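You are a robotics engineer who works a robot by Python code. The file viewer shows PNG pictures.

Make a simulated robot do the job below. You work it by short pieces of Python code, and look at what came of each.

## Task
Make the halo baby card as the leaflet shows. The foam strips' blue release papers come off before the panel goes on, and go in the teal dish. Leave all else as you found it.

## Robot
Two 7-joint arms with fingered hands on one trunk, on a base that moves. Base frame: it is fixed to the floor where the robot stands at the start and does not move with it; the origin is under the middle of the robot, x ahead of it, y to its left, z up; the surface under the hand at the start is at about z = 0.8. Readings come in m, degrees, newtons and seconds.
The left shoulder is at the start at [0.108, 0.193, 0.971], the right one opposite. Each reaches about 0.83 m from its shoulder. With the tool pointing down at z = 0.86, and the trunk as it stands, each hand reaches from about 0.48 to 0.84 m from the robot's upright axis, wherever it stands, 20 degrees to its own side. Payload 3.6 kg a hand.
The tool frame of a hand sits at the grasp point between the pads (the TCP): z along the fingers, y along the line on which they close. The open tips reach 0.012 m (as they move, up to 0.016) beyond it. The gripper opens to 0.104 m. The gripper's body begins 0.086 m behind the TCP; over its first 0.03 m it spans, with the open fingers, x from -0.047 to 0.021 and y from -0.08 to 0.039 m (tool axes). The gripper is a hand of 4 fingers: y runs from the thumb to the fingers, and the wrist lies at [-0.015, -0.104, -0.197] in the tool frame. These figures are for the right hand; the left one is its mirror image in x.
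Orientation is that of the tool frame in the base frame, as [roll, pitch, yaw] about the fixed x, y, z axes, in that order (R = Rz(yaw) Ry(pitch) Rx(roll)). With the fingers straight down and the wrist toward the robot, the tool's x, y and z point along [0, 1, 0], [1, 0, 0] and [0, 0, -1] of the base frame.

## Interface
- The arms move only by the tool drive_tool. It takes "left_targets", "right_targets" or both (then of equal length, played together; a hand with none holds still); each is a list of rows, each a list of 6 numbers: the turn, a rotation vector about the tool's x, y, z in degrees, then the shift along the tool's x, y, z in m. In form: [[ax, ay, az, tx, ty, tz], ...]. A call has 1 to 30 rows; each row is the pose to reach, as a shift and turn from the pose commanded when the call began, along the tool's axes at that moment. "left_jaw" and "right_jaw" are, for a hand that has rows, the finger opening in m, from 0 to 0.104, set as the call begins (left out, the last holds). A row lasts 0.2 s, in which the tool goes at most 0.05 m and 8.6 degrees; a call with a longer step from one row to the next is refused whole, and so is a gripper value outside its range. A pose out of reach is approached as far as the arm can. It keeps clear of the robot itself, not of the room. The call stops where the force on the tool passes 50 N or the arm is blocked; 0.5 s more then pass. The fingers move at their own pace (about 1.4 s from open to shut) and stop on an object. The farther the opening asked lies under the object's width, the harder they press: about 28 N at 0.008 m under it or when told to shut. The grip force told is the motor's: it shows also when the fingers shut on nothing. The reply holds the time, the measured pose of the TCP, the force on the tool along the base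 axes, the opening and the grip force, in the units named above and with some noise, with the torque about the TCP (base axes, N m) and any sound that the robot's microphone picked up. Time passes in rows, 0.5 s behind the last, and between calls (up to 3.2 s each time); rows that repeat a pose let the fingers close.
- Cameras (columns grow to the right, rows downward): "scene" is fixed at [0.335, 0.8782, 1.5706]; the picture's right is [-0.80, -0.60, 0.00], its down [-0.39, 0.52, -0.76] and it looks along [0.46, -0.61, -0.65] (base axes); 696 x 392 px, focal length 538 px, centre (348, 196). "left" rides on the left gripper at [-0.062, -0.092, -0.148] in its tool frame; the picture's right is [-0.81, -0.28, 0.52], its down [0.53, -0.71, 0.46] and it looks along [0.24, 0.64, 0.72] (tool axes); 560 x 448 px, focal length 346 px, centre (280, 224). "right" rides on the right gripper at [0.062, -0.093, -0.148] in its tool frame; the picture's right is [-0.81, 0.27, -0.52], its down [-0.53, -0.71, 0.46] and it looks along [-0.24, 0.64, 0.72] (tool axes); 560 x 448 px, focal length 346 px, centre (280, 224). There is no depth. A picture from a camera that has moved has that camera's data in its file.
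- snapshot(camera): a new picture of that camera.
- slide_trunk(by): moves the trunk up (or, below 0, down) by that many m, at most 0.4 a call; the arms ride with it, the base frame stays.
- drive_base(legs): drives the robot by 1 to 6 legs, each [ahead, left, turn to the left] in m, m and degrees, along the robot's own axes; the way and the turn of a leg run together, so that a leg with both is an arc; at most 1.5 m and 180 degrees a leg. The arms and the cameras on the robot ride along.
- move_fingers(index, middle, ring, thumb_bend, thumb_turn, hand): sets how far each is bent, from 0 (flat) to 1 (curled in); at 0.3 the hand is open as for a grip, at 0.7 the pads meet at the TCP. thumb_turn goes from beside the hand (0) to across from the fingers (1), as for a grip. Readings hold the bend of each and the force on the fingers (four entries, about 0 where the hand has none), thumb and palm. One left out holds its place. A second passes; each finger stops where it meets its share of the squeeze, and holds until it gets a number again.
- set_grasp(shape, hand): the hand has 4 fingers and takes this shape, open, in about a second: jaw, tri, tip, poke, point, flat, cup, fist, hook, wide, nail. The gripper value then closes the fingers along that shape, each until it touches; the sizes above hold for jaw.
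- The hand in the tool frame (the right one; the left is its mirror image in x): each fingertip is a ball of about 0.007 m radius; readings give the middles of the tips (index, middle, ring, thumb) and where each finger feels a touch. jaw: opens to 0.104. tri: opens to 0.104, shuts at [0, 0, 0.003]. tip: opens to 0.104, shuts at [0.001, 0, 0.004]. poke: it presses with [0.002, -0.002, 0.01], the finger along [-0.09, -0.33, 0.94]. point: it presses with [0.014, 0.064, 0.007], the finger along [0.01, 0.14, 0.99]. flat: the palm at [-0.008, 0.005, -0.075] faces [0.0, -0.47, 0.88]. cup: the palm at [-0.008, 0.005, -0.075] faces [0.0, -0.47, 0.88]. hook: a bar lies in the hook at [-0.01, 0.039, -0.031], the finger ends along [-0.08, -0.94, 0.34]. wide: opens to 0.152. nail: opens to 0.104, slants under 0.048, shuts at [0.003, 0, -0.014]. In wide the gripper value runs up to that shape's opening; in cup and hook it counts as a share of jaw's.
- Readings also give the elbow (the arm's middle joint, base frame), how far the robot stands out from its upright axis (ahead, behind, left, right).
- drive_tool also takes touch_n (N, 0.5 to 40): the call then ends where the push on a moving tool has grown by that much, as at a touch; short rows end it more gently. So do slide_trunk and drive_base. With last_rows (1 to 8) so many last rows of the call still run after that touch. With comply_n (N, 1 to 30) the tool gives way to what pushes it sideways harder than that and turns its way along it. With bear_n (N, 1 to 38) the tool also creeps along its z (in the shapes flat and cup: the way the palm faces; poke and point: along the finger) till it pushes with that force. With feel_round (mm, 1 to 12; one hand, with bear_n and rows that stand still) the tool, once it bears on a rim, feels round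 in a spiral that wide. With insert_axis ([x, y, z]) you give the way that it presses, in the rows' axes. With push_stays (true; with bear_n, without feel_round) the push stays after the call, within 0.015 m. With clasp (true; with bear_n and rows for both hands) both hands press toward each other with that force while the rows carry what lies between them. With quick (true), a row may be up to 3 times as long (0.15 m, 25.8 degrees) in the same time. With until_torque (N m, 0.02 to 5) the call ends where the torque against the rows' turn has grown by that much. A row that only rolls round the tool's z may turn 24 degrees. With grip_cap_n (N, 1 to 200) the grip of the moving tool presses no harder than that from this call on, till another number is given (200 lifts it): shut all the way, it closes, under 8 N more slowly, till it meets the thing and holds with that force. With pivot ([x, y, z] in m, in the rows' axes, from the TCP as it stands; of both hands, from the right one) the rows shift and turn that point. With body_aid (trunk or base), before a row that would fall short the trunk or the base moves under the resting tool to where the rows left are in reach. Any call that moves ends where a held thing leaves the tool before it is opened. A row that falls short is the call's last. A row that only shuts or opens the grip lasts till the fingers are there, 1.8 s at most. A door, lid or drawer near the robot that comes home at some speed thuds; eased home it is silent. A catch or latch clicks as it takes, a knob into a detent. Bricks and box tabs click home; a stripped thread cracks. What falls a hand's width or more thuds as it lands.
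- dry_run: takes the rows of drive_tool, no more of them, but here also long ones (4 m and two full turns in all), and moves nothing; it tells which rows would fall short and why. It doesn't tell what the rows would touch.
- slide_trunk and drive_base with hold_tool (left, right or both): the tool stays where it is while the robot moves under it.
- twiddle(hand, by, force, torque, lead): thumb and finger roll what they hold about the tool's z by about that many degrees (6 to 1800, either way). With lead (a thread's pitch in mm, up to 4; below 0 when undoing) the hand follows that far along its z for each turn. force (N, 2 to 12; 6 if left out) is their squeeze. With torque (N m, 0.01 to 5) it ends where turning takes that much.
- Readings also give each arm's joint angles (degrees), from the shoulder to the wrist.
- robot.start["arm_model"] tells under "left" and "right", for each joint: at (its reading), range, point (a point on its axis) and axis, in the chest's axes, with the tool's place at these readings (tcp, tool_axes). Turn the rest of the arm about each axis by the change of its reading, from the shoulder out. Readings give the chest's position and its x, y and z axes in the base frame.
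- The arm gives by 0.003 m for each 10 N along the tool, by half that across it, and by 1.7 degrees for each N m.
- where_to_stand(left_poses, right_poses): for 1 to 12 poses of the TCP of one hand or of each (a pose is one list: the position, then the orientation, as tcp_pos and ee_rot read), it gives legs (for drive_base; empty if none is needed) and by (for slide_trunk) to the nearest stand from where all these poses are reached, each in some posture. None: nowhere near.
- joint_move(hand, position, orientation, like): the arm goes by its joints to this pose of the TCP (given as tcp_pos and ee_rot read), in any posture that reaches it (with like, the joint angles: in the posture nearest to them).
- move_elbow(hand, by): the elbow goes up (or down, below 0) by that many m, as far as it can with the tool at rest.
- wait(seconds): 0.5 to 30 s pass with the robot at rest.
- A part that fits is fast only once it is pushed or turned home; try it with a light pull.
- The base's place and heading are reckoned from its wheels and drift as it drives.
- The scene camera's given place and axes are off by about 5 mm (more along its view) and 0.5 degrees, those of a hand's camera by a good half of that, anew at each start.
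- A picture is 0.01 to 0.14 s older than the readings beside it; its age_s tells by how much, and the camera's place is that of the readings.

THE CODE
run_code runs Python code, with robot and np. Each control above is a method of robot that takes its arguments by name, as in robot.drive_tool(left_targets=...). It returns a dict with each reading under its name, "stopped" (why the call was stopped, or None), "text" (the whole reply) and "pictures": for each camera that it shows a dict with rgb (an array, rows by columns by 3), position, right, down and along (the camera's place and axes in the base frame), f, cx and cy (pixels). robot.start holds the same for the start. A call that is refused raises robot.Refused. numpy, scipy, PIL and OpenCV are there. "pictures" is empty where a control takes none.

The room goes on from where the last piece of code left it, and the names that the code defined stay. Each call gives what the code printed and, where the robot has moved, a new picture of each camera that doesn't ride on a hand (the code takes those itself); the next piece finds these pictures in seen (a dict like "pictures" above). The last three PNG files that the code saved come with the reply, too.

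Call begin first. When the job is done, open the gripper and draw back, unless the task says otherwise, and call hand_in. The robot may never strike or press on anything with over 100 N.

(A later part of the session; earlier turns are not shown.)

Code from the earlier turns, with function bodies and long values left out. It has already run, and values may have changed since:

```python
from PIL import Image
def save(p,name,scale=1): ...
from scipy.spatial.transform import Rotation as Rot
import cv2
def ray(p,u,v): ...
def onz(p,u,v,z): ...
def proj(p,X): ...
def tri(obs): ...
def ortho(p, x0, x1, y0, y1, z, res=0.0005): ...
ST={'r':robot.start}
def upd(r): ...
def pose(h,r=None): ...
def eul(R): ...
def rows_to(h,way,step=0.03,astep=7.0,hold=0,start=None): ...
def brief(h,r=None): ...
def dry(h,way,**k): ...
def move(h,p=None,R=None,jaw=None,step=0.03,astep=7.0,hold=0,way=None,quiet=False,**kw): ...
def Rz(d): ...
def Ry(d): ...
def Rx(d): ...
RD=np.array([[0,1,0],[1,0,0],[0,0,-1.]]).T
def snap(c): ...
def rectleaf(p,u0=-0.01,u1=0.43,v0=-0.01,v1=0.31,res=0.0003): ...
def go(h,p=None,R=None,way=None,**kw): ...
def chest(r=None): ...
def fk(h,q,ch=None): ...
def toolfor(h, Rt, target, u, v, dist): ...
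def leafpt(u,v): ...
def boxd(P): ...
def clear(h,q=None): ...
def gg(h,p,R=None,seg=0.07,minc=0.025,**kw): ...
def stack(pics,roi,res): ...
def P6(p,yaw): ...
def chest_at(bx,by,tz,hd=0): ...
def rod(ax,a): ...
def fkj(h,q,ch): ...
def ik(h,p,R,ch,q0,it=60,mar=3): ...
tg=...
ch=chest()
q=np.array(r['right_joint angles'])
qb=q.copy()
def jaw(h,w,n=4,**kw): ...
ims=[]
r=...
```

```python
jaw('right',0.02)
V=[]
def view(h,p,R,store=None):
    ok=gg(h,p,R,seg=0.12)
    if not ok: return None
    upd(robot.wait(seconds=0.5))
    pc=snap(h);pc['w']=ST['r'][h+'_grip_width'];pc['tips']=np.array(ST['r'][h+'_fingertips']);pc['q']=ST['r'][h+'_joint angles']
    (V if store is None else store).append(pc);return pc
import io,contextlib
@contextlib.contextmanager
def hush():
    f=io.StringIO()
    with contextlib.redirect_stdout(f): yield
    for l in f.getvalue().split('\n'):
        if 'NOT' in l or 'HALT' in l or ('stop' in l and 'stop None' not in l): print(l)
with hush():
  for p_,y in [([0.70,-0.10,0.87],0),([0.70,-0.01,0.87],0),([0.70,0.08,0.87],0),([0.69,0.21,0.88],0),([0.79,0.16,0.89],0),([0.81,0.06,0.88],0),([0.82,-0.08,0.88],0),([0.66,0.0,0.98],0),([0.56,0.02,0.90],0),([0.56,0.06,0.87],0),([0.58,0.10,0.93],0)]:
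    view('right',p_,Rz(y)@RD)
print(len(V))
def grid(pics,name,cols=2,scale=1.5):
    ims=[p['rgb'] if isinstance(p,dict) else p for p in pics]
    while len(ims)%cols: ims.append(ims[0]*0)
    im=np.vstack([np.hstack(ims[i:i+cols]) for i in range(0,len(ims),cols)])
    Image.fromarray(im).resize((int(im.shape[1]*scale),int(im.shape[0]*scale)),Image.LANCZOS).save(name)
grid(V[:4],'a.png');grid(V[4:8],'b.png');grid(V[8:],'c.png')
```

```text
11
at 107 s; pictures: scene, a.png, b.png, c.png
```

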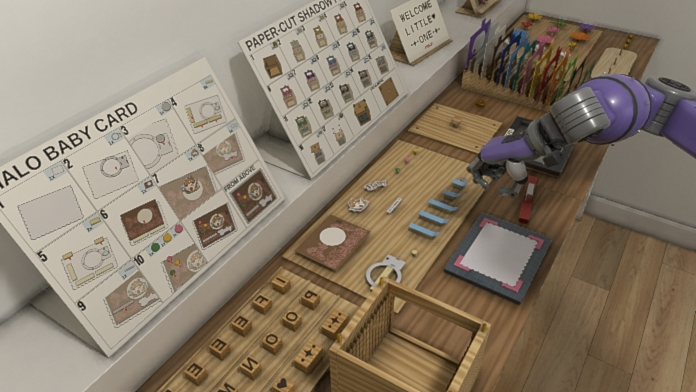

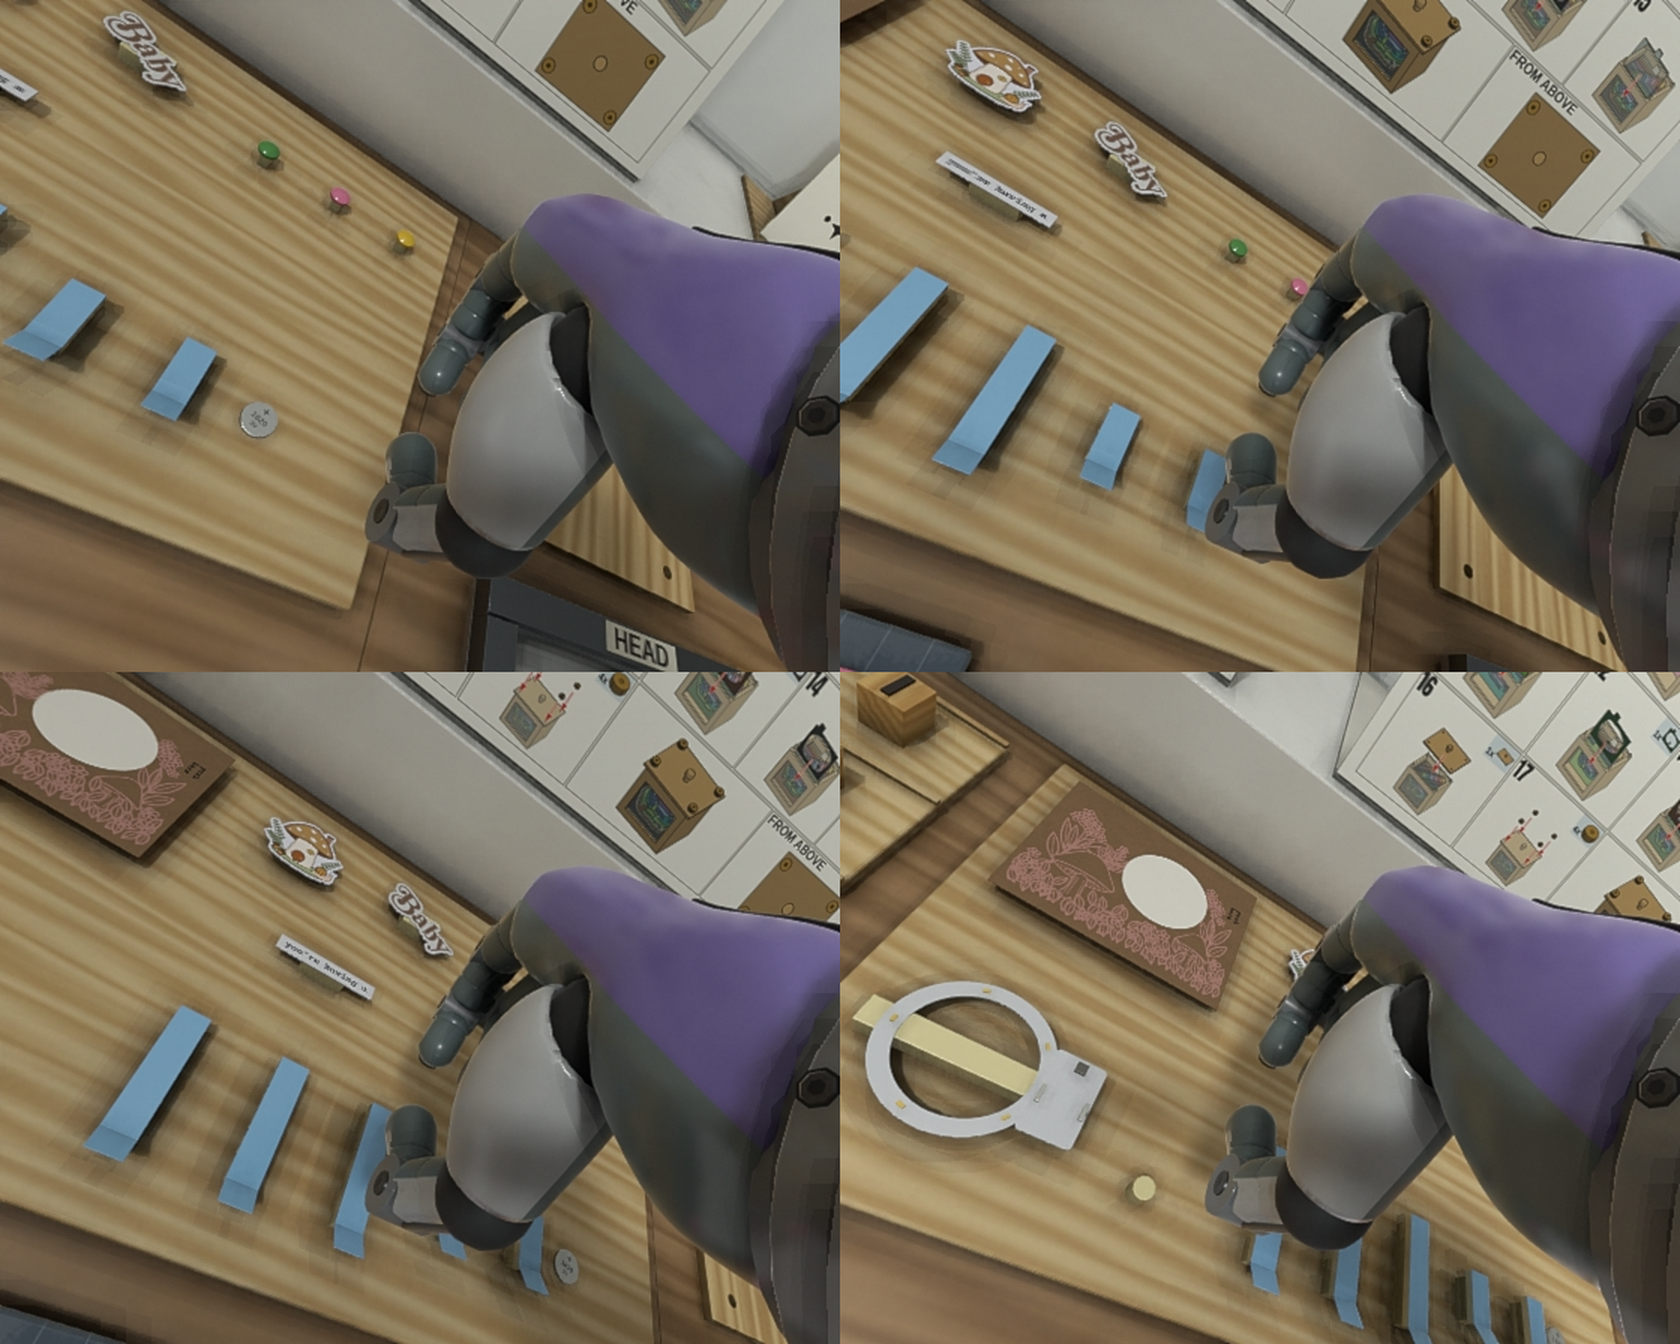

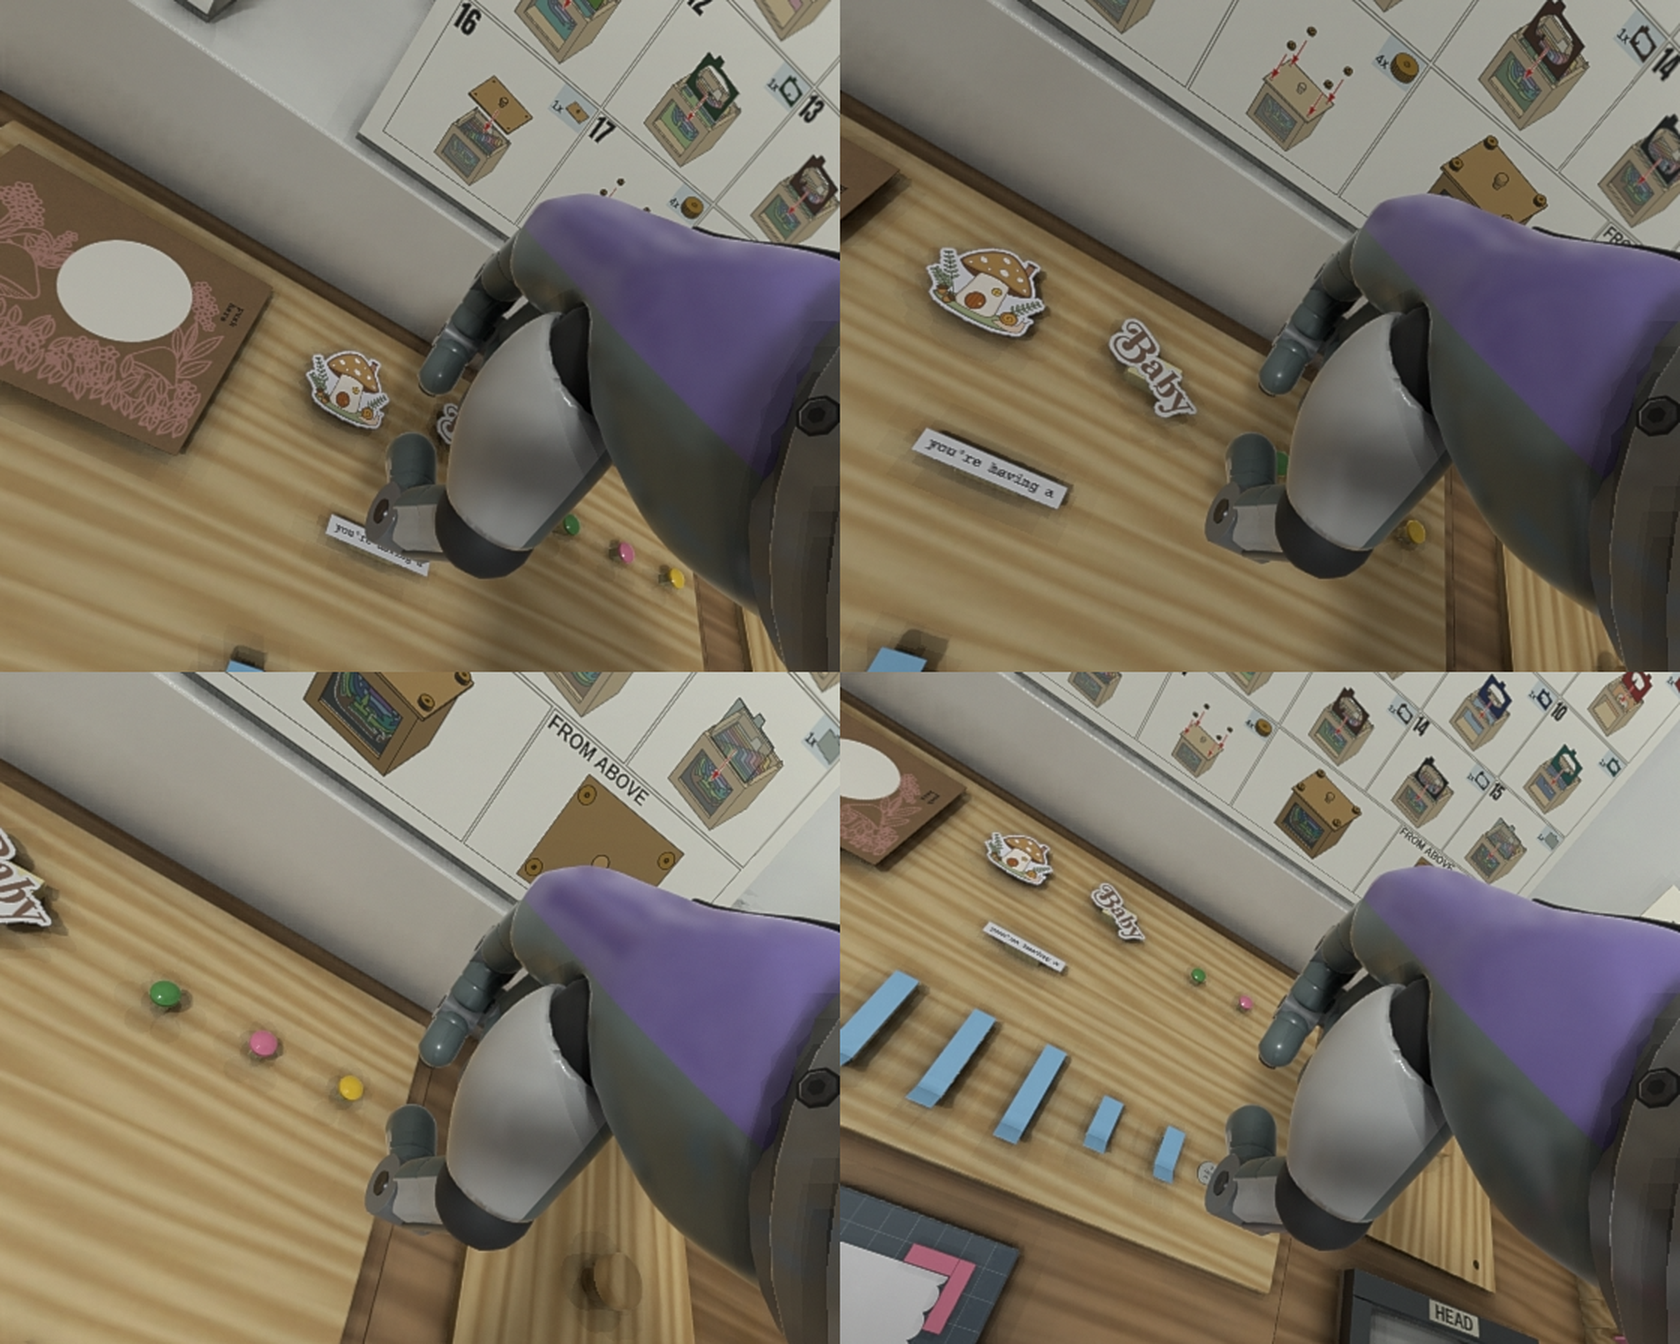

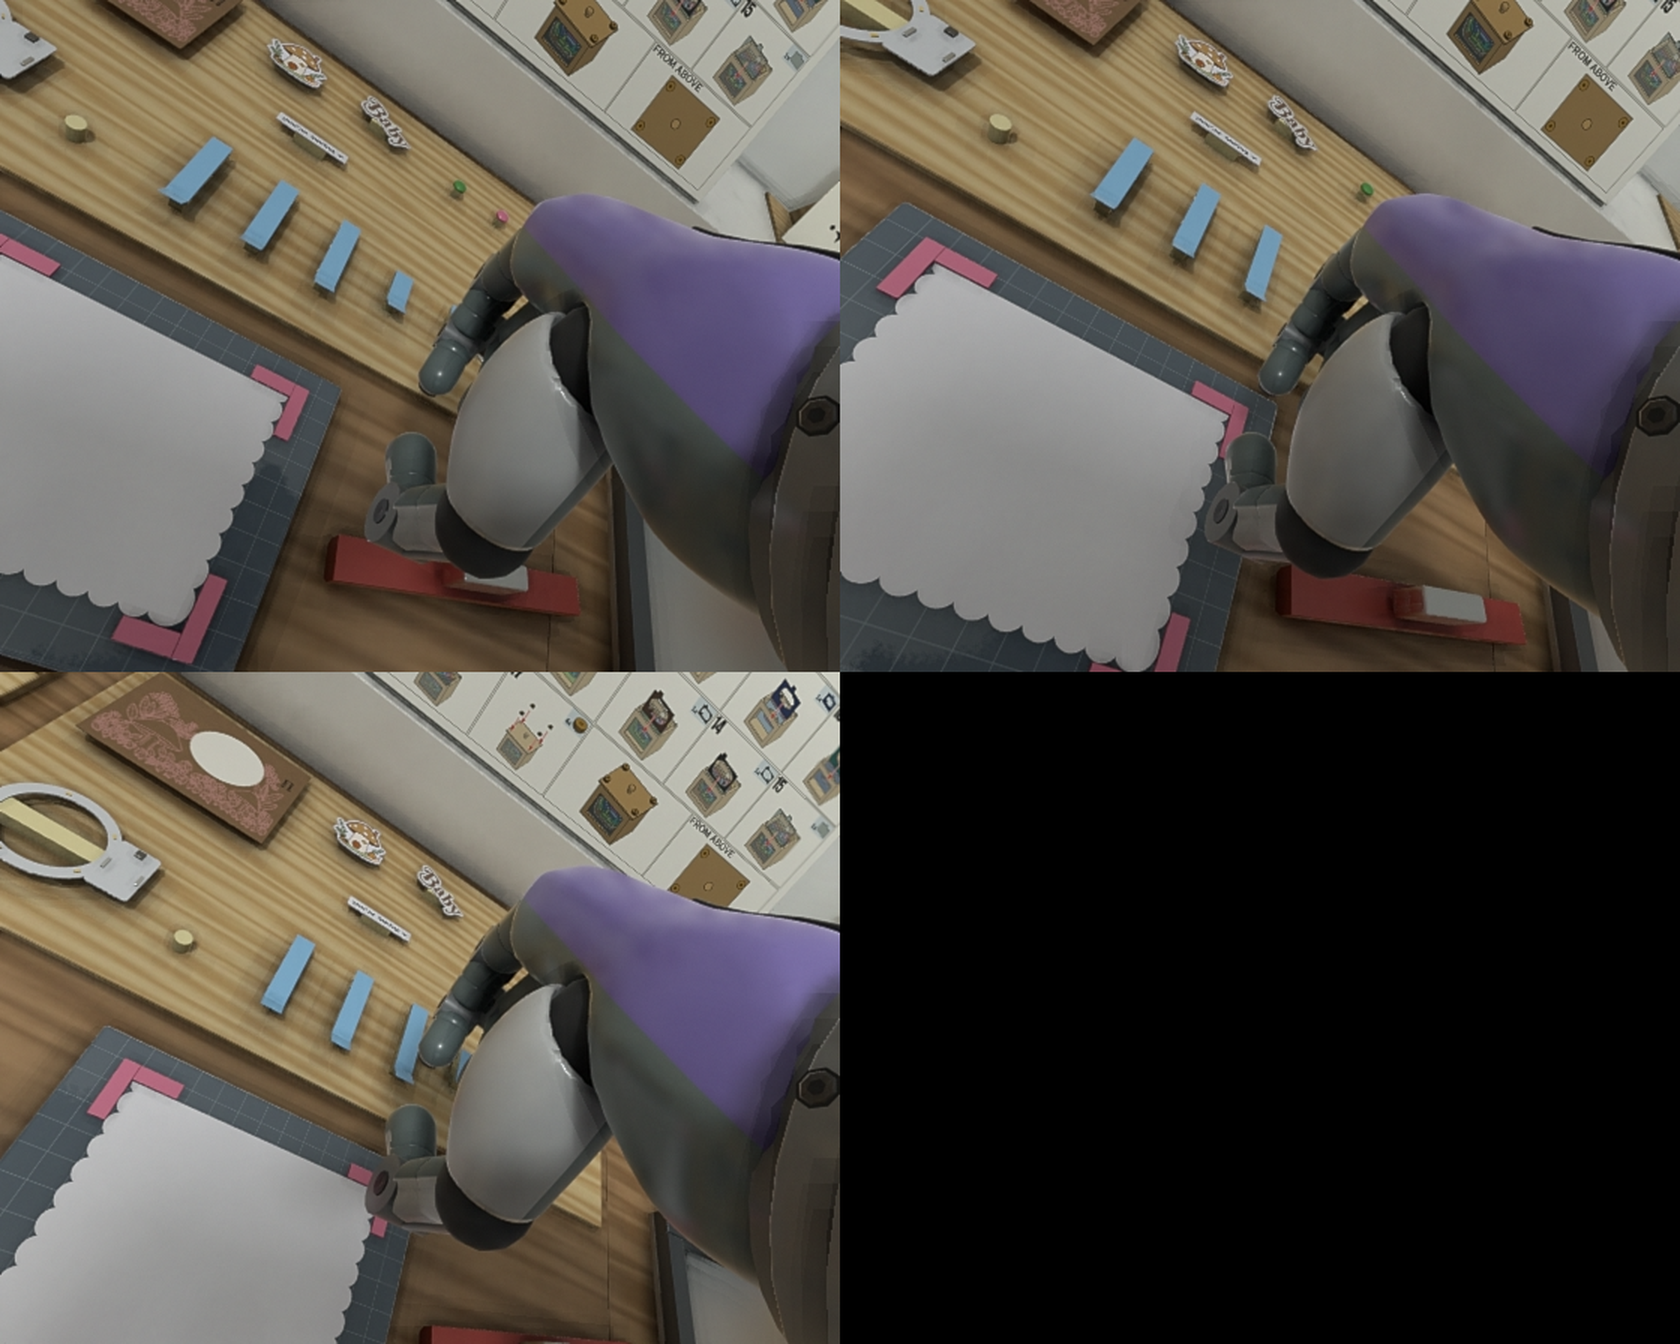

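```python
with hush():
  for p_,R_0 in [([0.58,0.14,0.90],Rz(40)@RD),([0.62,0.17,0.88],Rz(90)@RD),([0.70,0.24,0.90],Rz(80)@RD),([0.72,0.12,0.89],Rz(90)@RD),([0.74,0.02,0.89],Rz(70)@RD),([0.76,0.14,0.90],Rz(45)@RD),
               ([0.76,0.10,0.90],Rz(45)@Ry(15)@RD),([0.76,0.10,0.90],Rz(10)@Ry(-15)@RD),([0.74,0.08,0.90],Rx(18)@RD),([0.74,0.08,0.90],Rx(-18)@RD),([0.70,0.06,0.90],Rz(-35)@RD),([0.66,0.15,0.92],Rz(-25)@RD),([0.64,0.1,0.95],Rz(20)@RD)]:
    view('right',p_,R_0)
print(len(V));brief('right')
grid(V[11:15],'a.png');grid(V[15:],'b.png',3,1)
```

```text
24
right pos [0.6397, 0.0974, 0.9497] rot [179.9, 0.2, 110.0] F [0.4, 0.7, 0.5] w 0.0184 gf 0.1 ff [0.0, 0.1, 0.1, 0.0, 0.0, 0.1] el [0.3931, -0.1772, 1.0681] stop None
at 139 s; pictures: scene, a.png, b.png
```

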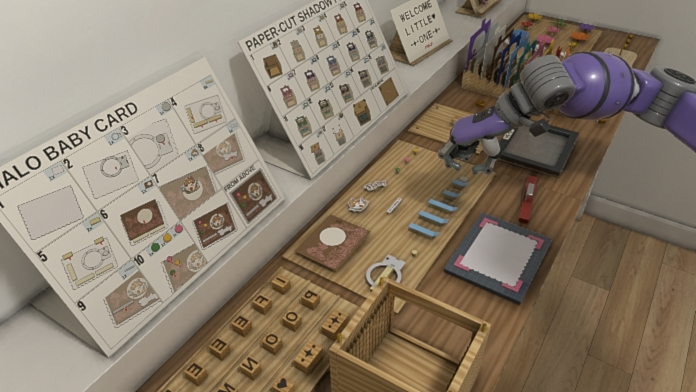

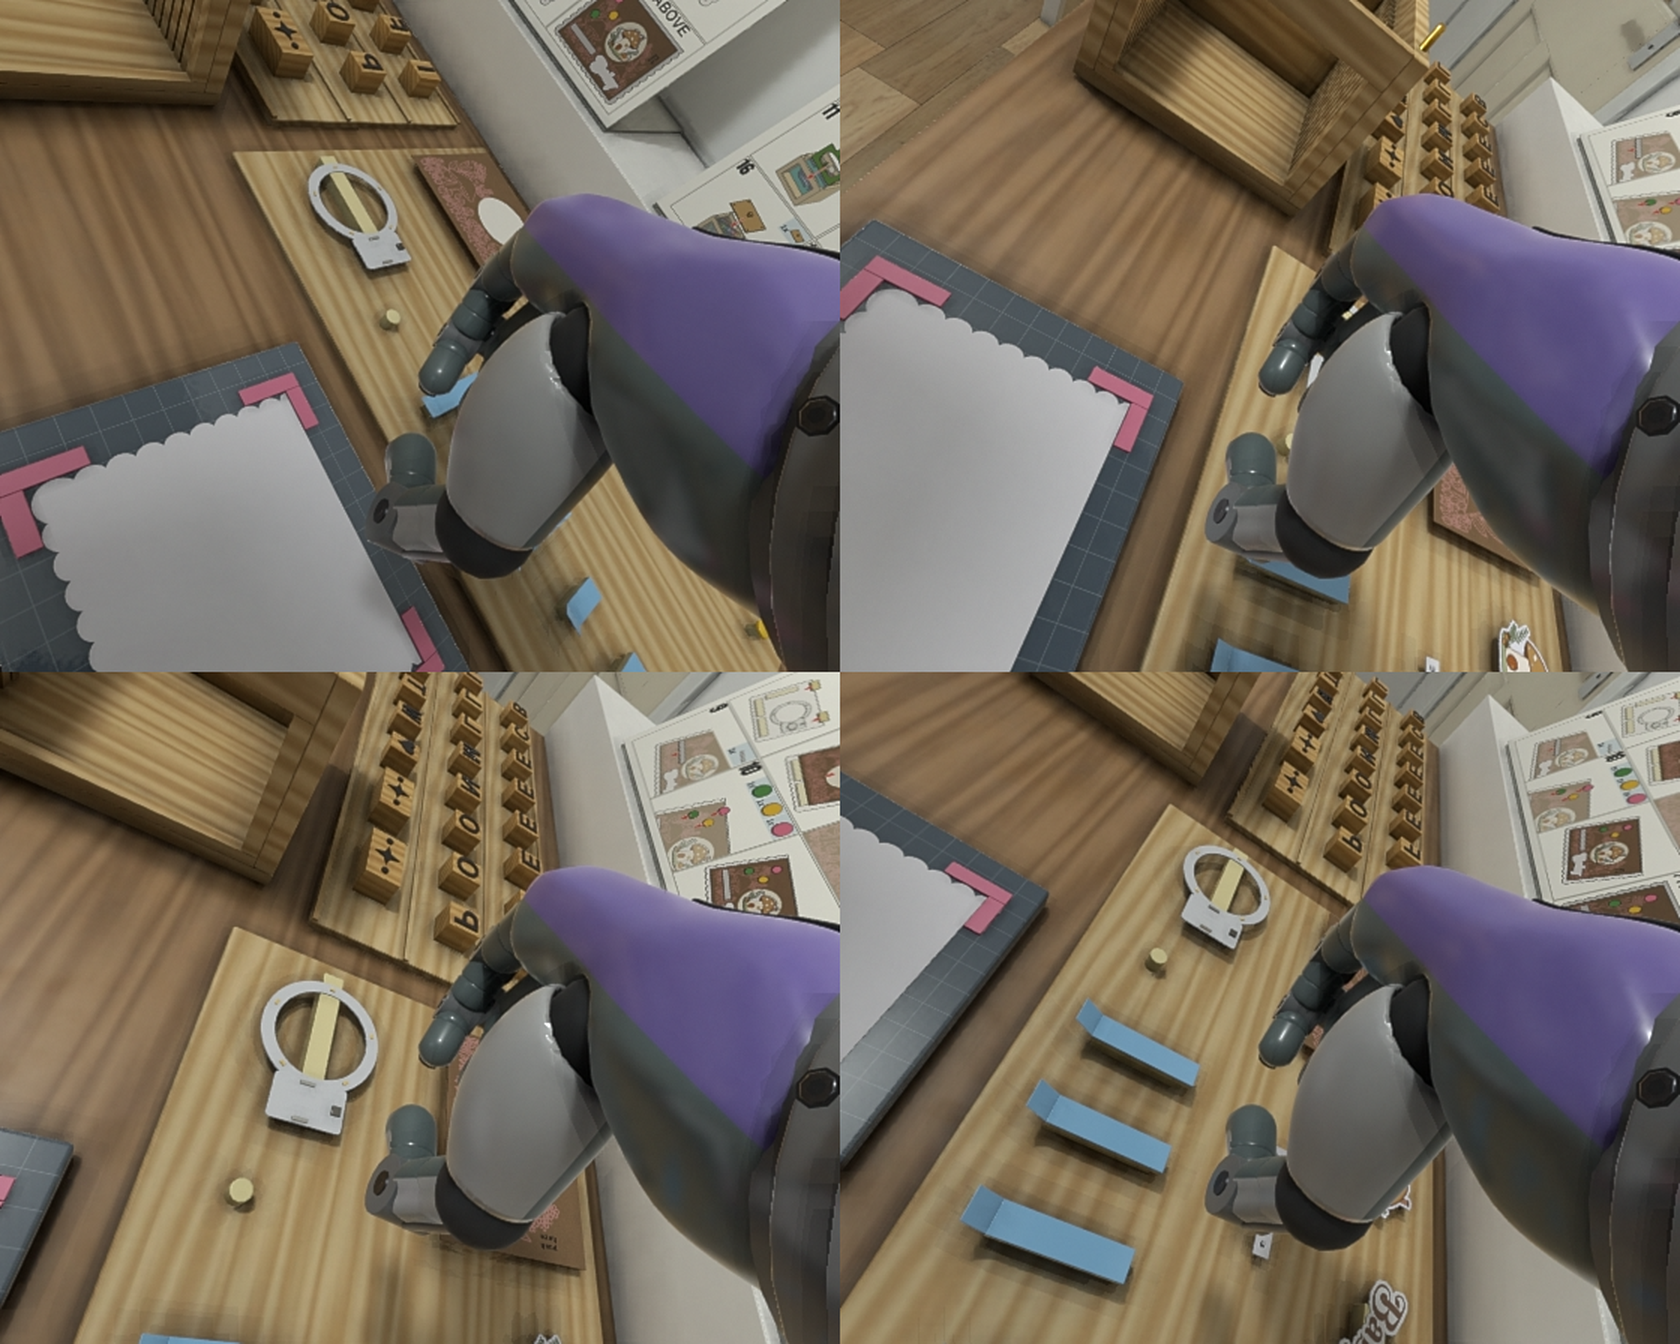

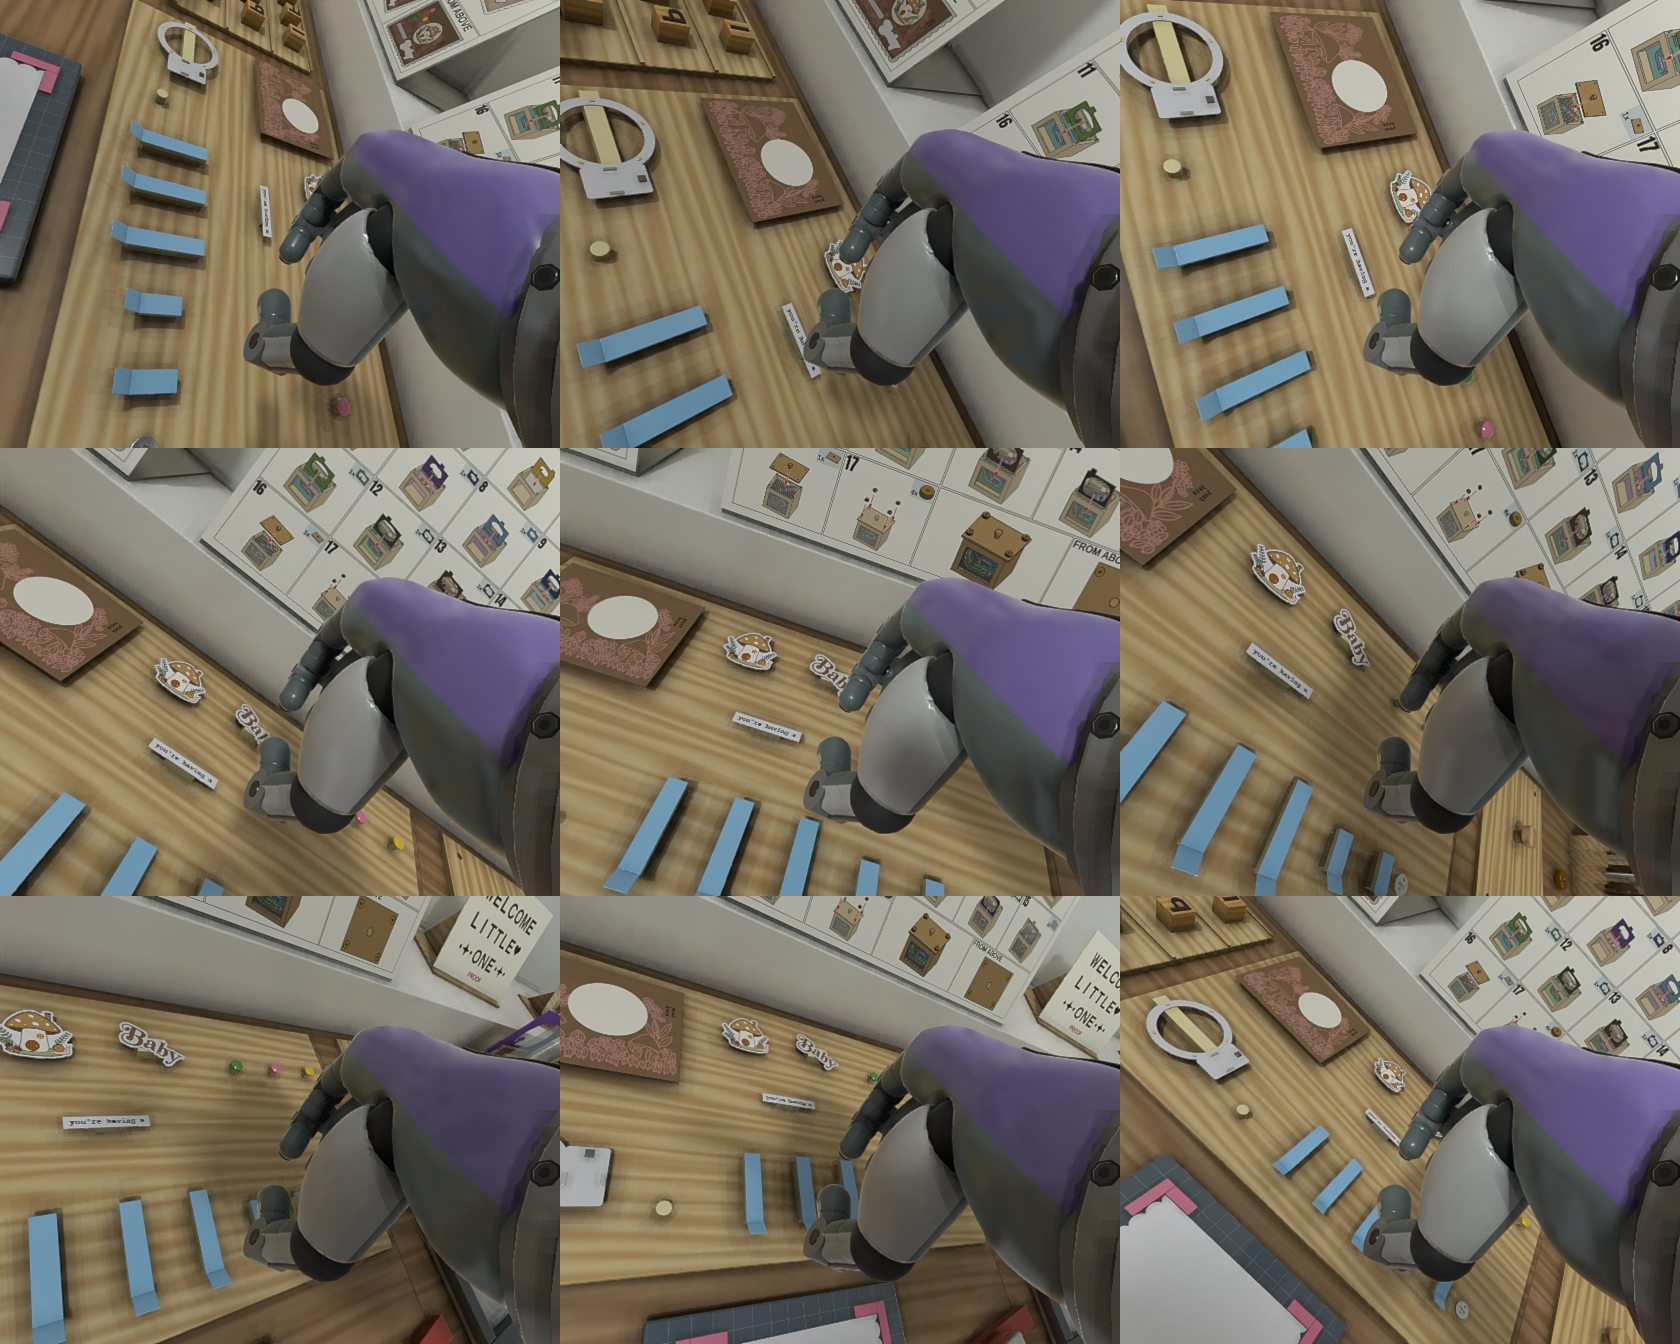

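```python
import time,itertools
from scipy.sparse import lil_matrix
def handmask(h):
    m=np.ones((448,560),np.uint8)*255
    poly=np.array([[560,150],[470,140],[400,122],[360,122],[330,150],[295,195],[272,245],[270,275],[250,290],[236,335],[240,370],[290,395],[360,395],[410,335],[450,400],[500,448],[560,448]])
    if h=='left': poly[:,0]=560-poly[:,0]
    cv2.fillPoly(m,[poly.astype(np.int32)],0);return m
sift=cv2.SIFT_create(nfeatures=3000,contrastThreshold=0.02)
def feats(p,z=0.815,res=0.0005):
    m=handmask(p['cam']);out=[]
    c=onz(p,280,224,z);x0,x1,y0,y1=c[0]-0.28,c[0]+0.28,c[1]-0.28,c[1]+0.28
    o=ortho(p,x0,x1,y0,y1,z,res);mo=ortho(dict(p,rgb=cv2.erode(np.pad(m[2:-2,2:-2],2),np.ones((5,5),np.uint8))),x0,x1,y0,y1,z,res)
    xs=np.arange(x1,x0,-res)[:,None]*np.ones((1,o.shape[1]));mo=((mo>200)&(xs<0.9)).astype(np.uint8)*255
    k,d=sift.detectAndCompute(cv2.cvtColor(o,cv2.COLOR_RGB2GRAY),mo)
    pt=np.array([kk.pt for kk in k])-0.25
    P=np.c_[x1-pt[:,1]*res,y1-pt[:,0]*res,np.full(len(pt),z)]
    return proj(p,P),P,d
def tracks_of(V):
    F=[feats(p) for p in V];bf=cv2.BFMatcher();par={}
    def find(a):
        while par.setdefault(a,a)!=a: a=par[a]
        return a
    for i,j in itertools.combinations(range(len(V)),2):
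        ms=[m for m,n in bf.knnMatch(F[i][2],F[j][2],k=2) if m.distance<0.75*n.distance and np.linalg.norm(F[i][1][m.queryIdx]-F[j][1][m.trainIdx])<0.03]
        if len(ms)<12: continue
        a=np.array([F[i][0][m.queryIdx] for m in ms]);b=np.array([F[j][0][m.trainIdx] for m in ms])
        for m in ms:
            X,e=tri([(V[i],*F[i][0][m.queryIdx]),(V[j],*F[j][0][m.trainIdx])])
            if np.abs(e).max()<6 and 0.78<X[2]<0.85: par[find((i,m.queryIdx))]=find((j,m.trainIdx))
    T={}
    for a in list(par): T.setdefault(find(a),[]).append(a)
    out=[]
    for t in T.values():
        if len(t)>=4 and len({i for i,_ in t})==len(t): out.append([(i,*F[i][0][k]) for i,k in t])
    return out
t0=time.time();TR=tracks_of(V);print(len(TR),sum(map(len,TR)),time.time()-t0,np.bincount([o[0] for t in TR for o in t]))
def camRT(p): return np.stack([p['right'],p['down'],p['along']],1),np.array(p['position'],float)
def BA(V,TR,intr=False,sp=0.0003,sr=0.0012):
    nv=len(V);Rs=np.array([camRT(p)[0] for p in V]);ts=np.array([camRT(p)[1] for p in V])
    Rs=Rot.from_matrix(Rs).as_matrix()
    X0=np.array([tri([(V[i],u,v) for i,u,v in t])[0] for t in TR])
    vi=np.array([o[0] for t in TR for o in t]);pi=np.array([k for k,t in enumerate(TR) for o in t]);uv=np.array([o[1:] for t in TR for o in t])
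    no=len(vi);ng=10
    def res(x):
        g=x[:ng];dv=x[ng:ng+6*nv].reshape(nv,6);X=x[ng+6*nv:].reshape(-1,3)
        Rc=Rs@Rot.from_rotvec(dv[:,:3]).as_matrix()@Rot.from_rotvec(g[:3]).as_matrix();tc=ts+dv[:,3:]+Rs@g[3:6]
        d=np.einsum('nji,nj->ni',Rc[vi],X[pi]-tc[vi]);xy=d[:,:2]/d[:,2:];r2=(xy**2).sum(1,keepdims=True)
        e=xy*(1+g[7]*r2)*345.6*(1+g[6])+[280,224]+g[8:10]*100-uv
        e=e/0.35;nn=np.linalg.norm(e,axis=1,keepdims=True)+1e-9;e=e*np.sqrt(2*np.log1p(nn**2/2))/nn
        return np.r_[e.ravel(),(dv/np.r_[[sr]*3,[sp]*3]).ravel(),g/np.r_[[0.01]*3,[0.005]*3,[0.02 if intr else 1e-6]*2,[0.005]*2]]
    x0=np.r_[np.zeros(ng+6*nv),X0.ravel()];x=x0.copy()
    import scipy.sparse as sp_,scipy.sparse.linalg as spl
    # GN with grouped finite differences
    def rawres(x):
        g=x[:ng];dv=x[ng:ng+6*nv].reshape(nv,6);X=x[ng+6*nv:].reshape(-1,3)
        Rc=Rs@Rot.from_rotvec(dv[:,:3]).as_matrix()@Rot.from_rotvec(g[:3]).as_matrix();tc=ts+dv[:,3:]+Rs@g[3:6]
        d=np.einsum('nji,nj->ni',Rc[vi],X[pi]-tc[vi]);xy=d[:,:2]/d[:,2:];r2=(xy**2).sum(1,keepdims=True)
        return (xy*(1+g[7]*r2)*345.6*(1+g[6])+[280,224]+g[8:10]*100-uv).ravel()
    prior=np.r_[1/np.r_[[0.01]*3,[0.005]*3,[0.02 if intr else 1e-6]*2,[0.005]*2],np.tile(1/np.r_[[sr]*3,[sp]*3],nv),np.zeros(X0.size)]**2
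    rows=np.arange(2*no)
    for it in range(25):
        e=rawres(x);I=[];J=[];D=[];h=1e-6
        for k in range(ng):
            y=x.copy();y[k]+=h;I.append(rows);J.append(np.full(2*no,k));D.append((rawres(y)-e)/h)
        for k in range(6):
            y=x.copy();y[ng+k:ng+6*nv:6]+=h;I.append(rows);J.append(np.repeat(ng+6*vi+k,2));D.append((rawres(y)-e)/h)
        for k in range(3):
            y=x.copy();y[ng+6*nv+k::3]+=h;I.append(rows);J.append(np.repeat(ng+6*nv+3*pi+k,2));D.append((rawres(y)-e)/h)
        Jm=sp_.csr_matrix((np.concatenate(D),(np.concatenate(I),np.concatenate(J))),shape=(2*no,len(x)))
        nn=np.linalg.norm(e.reshape(-1,2),axis=1);c=max(0.5,4*0.7**it);w=np.repeat(1/(1+(nn/c)**2),2)/0.35**2
        Hm=(Jm.T@sp_.diags(w)@Jm+sp_.diags(prior+1.0)).tocsc()
        x-=spl.spsolve(Hm,Jm.T@(w*e)+prior*x)
    cov=np.array([spl.spsolve(Hm,np.eye(len(x))[k])[k] for k in range(ng)])
    print('med err',np.median(nn),'g',x[:ng],'sd',np.sqrt(cov))
    dv=x[ng:ng+6*nv].reshape(nv,6);print('view sd deg',np.degrees(dv[:,:3].std(0)),'mm',1000*dv[:,3:].std(0))
    return x[:ng],dv,x[ng+6*nv:].reshape(-1,3)
g,dv,XX=BA(V,TR,True);g,dv,XX=BA(V,TR,False)
print(np.histogram(XX[:,2],np.arange(0.795,0.83,0.001)))
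```

```text
883 5476 46.09613251686096 [ 83 211 408 240 323 172  24 224 204 209 329 111  59  43 111 134 311 389 372 396 293 168 366 296]
med err 0.1881435268011228 g [ 0.0071  0.003  -0.0041  0.0012  0.0019 -0.0012  0.0007  0.0001 -0.0017  0.0003] sd [0.0009 0.001  0.0007 0.0004 0.0003 0.0006 0.0013 0.0007 0.0027 0.0025]
view sd deg [0.0547 0.0671 0.0517] mm [0.3417 0.4411 0.3774]
med err 0.1880766451095482 g [ 0.0068  0.0029 -0.0041  0.0012  0.0019 -0.001   0.     -0.     -0.0023  0.0012] sd [0.0008 0.0008 0.0007 0.0004 0.0003 0.0005 0.     0.     0.0019 0.002 ]
view sd deg [0.055  0.0666 0.0515] mm [0.3423 0.4422 0.379 ]
(array([  1,   0,   1,   0,   0,   1,   2,   1,   6,  27,  52,  33,  13,  10,   1,   9,   7,  13,  16,  20, 348, 287,  17,   4,   5,   0,   2,   0,
         0,   0,   0,   0,   0,   1]), array([0.795, 0.796, 0.797, 0.798, 0.799, 0.8  , 0.801, 0.802, 0.803, 0.804, 0.805, 0.806, 0.807, 0.808, 0.809, 0.81 , 0.811, 0.812, 0.813, 0.814,
       0.815, 0.816, 0.817, 0.818, 0.819, 0.82 , 0.821, 0.822, 0.823, 0.824, 0.825, 0.826, 0.827, 0.828, 0.829]))
at 139 s; pictures: none, as the robot has not moved
```

```python
GC={'right':g.copy()}
def fix(p,dv=None):
    if p.get('fixed') or p['cam'] not in GC: return p
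    g=GC[p['cam']];R0,t0=camRT(p);R0=Rot.from_matrix(R0).as_matrix();q=dict(p)
    d=np.zeros(6) if dv is None else dv
    Rc=R0@Rot.from_rotvec(d[:3]).as_matrix()@Rot.from_rotvec(g[:3]).as_matrix()
    q.update(position=t0+d[3:]+R0@g[3:6],right=Rc[:,0],down=Rc[:,1],along=Rc[:,2],cx=280+g[8]*100,cy=224+g[9]*100,fixed=True)
    return q
VF=[fix(p,d) for p,d in zip(V,dv)]
# camera in the tool frame (mean)
def mount(V,h):
    ts=[];Rs=[]
    for p in V:
        q=fix(p);pp,RR=p['poses'][h];Rc,tc=camRT(q);ts.append(RR.T@(tc-pp));Rs.append(RR.T@Rc)
    print('sd',np.std(ts,0))
    return np.mean(ts,0),Rot.from_matrix(Rs).mean().as_matrix()
MT={'right':mount(V,'right')};print(MT)
def toolcam(p):
    t,C=MT[p['cam']];q=dict(fix(p));q.update(position=t,right=C[:,0],down=C[:,1],along=C[:,2]);return q
def crop(p,c,r=60,s=6,marks=(),circ=()):
    u0,v0=int(c[0]-r),int(c[1]-r)
    M=np.array([[s,0,(0.5-u0)*s-0.5],[0,s,(0.5-v0)*s-0.5]],float)
    im=cv2.warpAffine(p['rgb'],M,(2*r*s,2*r*s),flags=cv2.INTER_CUBIC)
    for m in marks: cv2.drawMarker(im,(int((m[0]-u0)*s),int((m[1]-v0)*s)),(255,0,0),cv2.MARKER_CROSS,10,1)
    for m,rr in circ: cv2.circle(im,(int((m[0]-u0)*s),int((m[1]-v0)*s)),int(rr*s),(255,255,0),1)
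    return im
tc=toolcam(V[0]);tp=V[0]['tips'][[0,3]];print(tp)
Image.fromarray(crop(V[0],(285,280),70,7,proj(tc,tp),[(proj(tc,t),345.6*0.007/((t-tc['position'])@tc['along'])) for t in tp])).save('a.png')
def mosaic(Vs,x0,x1,y0,y1,z,res,pw=6):
    acc=0;ws=0
    for p in Vs:
        o=ortho(p,x0,x1,y0,y1,z,res).astype(float)
        m=cv2.erode(np.pad(handmask(p['cam'])[2:-2,2:-2],2),np.ones((5,5),np.uint8))
        mo=ortho(dict(p,rgb=m),x0,x1,y0,y1,z,res)>250
        xs=np.arange(x1,x0,-res);ys=np.arange(y1,y0,-res);XX,YY=np.meshgrid(xs,ys,indexing='ij')
        d=np.stack([XX,YY,np.full_like(XX,z)],-1)-p['position'];dn=np.linalg.norm(d,axis=-1)
        w=mo*(d@p['along']>0)*((-d[...,2]/dn)/dn*0.2)**pw
        acc=acc+o*w[...,None];ws=ws+w
    return np.clip(acc/(ws[...,None]+1e-12),0,255).astype(np.uint8)
def axes(im,x1,y1,res,step=0.01,lines=False):
    im=im.copy();Hh,Ww=im.shape[:2]
    for x in np.arange(np.floor(x1/step)*step,x1-Hh*res,-step):
        v=int(round((x1-x)/res));cv2.line(im,(0,v),(Ww if lines else 8,v),(0,255,255),1);cv2.putText(im,'%d'%round(x*1000),(10,v+4),0,0.4,(255,255,0),1)
    for y in np.arange(np.floor(y1/step)*step,y1-Ww*res,-step):
        u=int(round((y1-y)/res));cv2.line(im,(u,0),(u,Hh if lines else 8),(0,255,255),1);cv2.putText(im,'%d'%round(y*1000),(u-12,20),0,0.4,(255,255,0),1)
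    return im
Image.fromarray(axes(mosaic(VF,0.63,0.90,-0.1,0.36,0.816,0.00025),0.90,0.36,0.00025,0.02)).save('b.png')
Image.fromarray(axes(mosaic(VF,0.45,0.63,0.01,0.23,0.805,0.0002),0.63,0.23,0.0002,0.01)).save('c.png')
```

```text
sd [0.0009 0.0011 0.001 ]
{'right': (array([ 0.0594, -0.0939, -0.1479]), array([[-0.8077, -0.5374, -0.2425],
       [ 0.2756, -0.7078,  0.6504],
       [-0.5211,  0.4585,  0.7198]]))}
[[ 0.0027  0.0169 -0.0125]
 [ 0.0027 -0.0181 -0.0144]]
at 139 s; pictures: a.png, b.png, c.png
```

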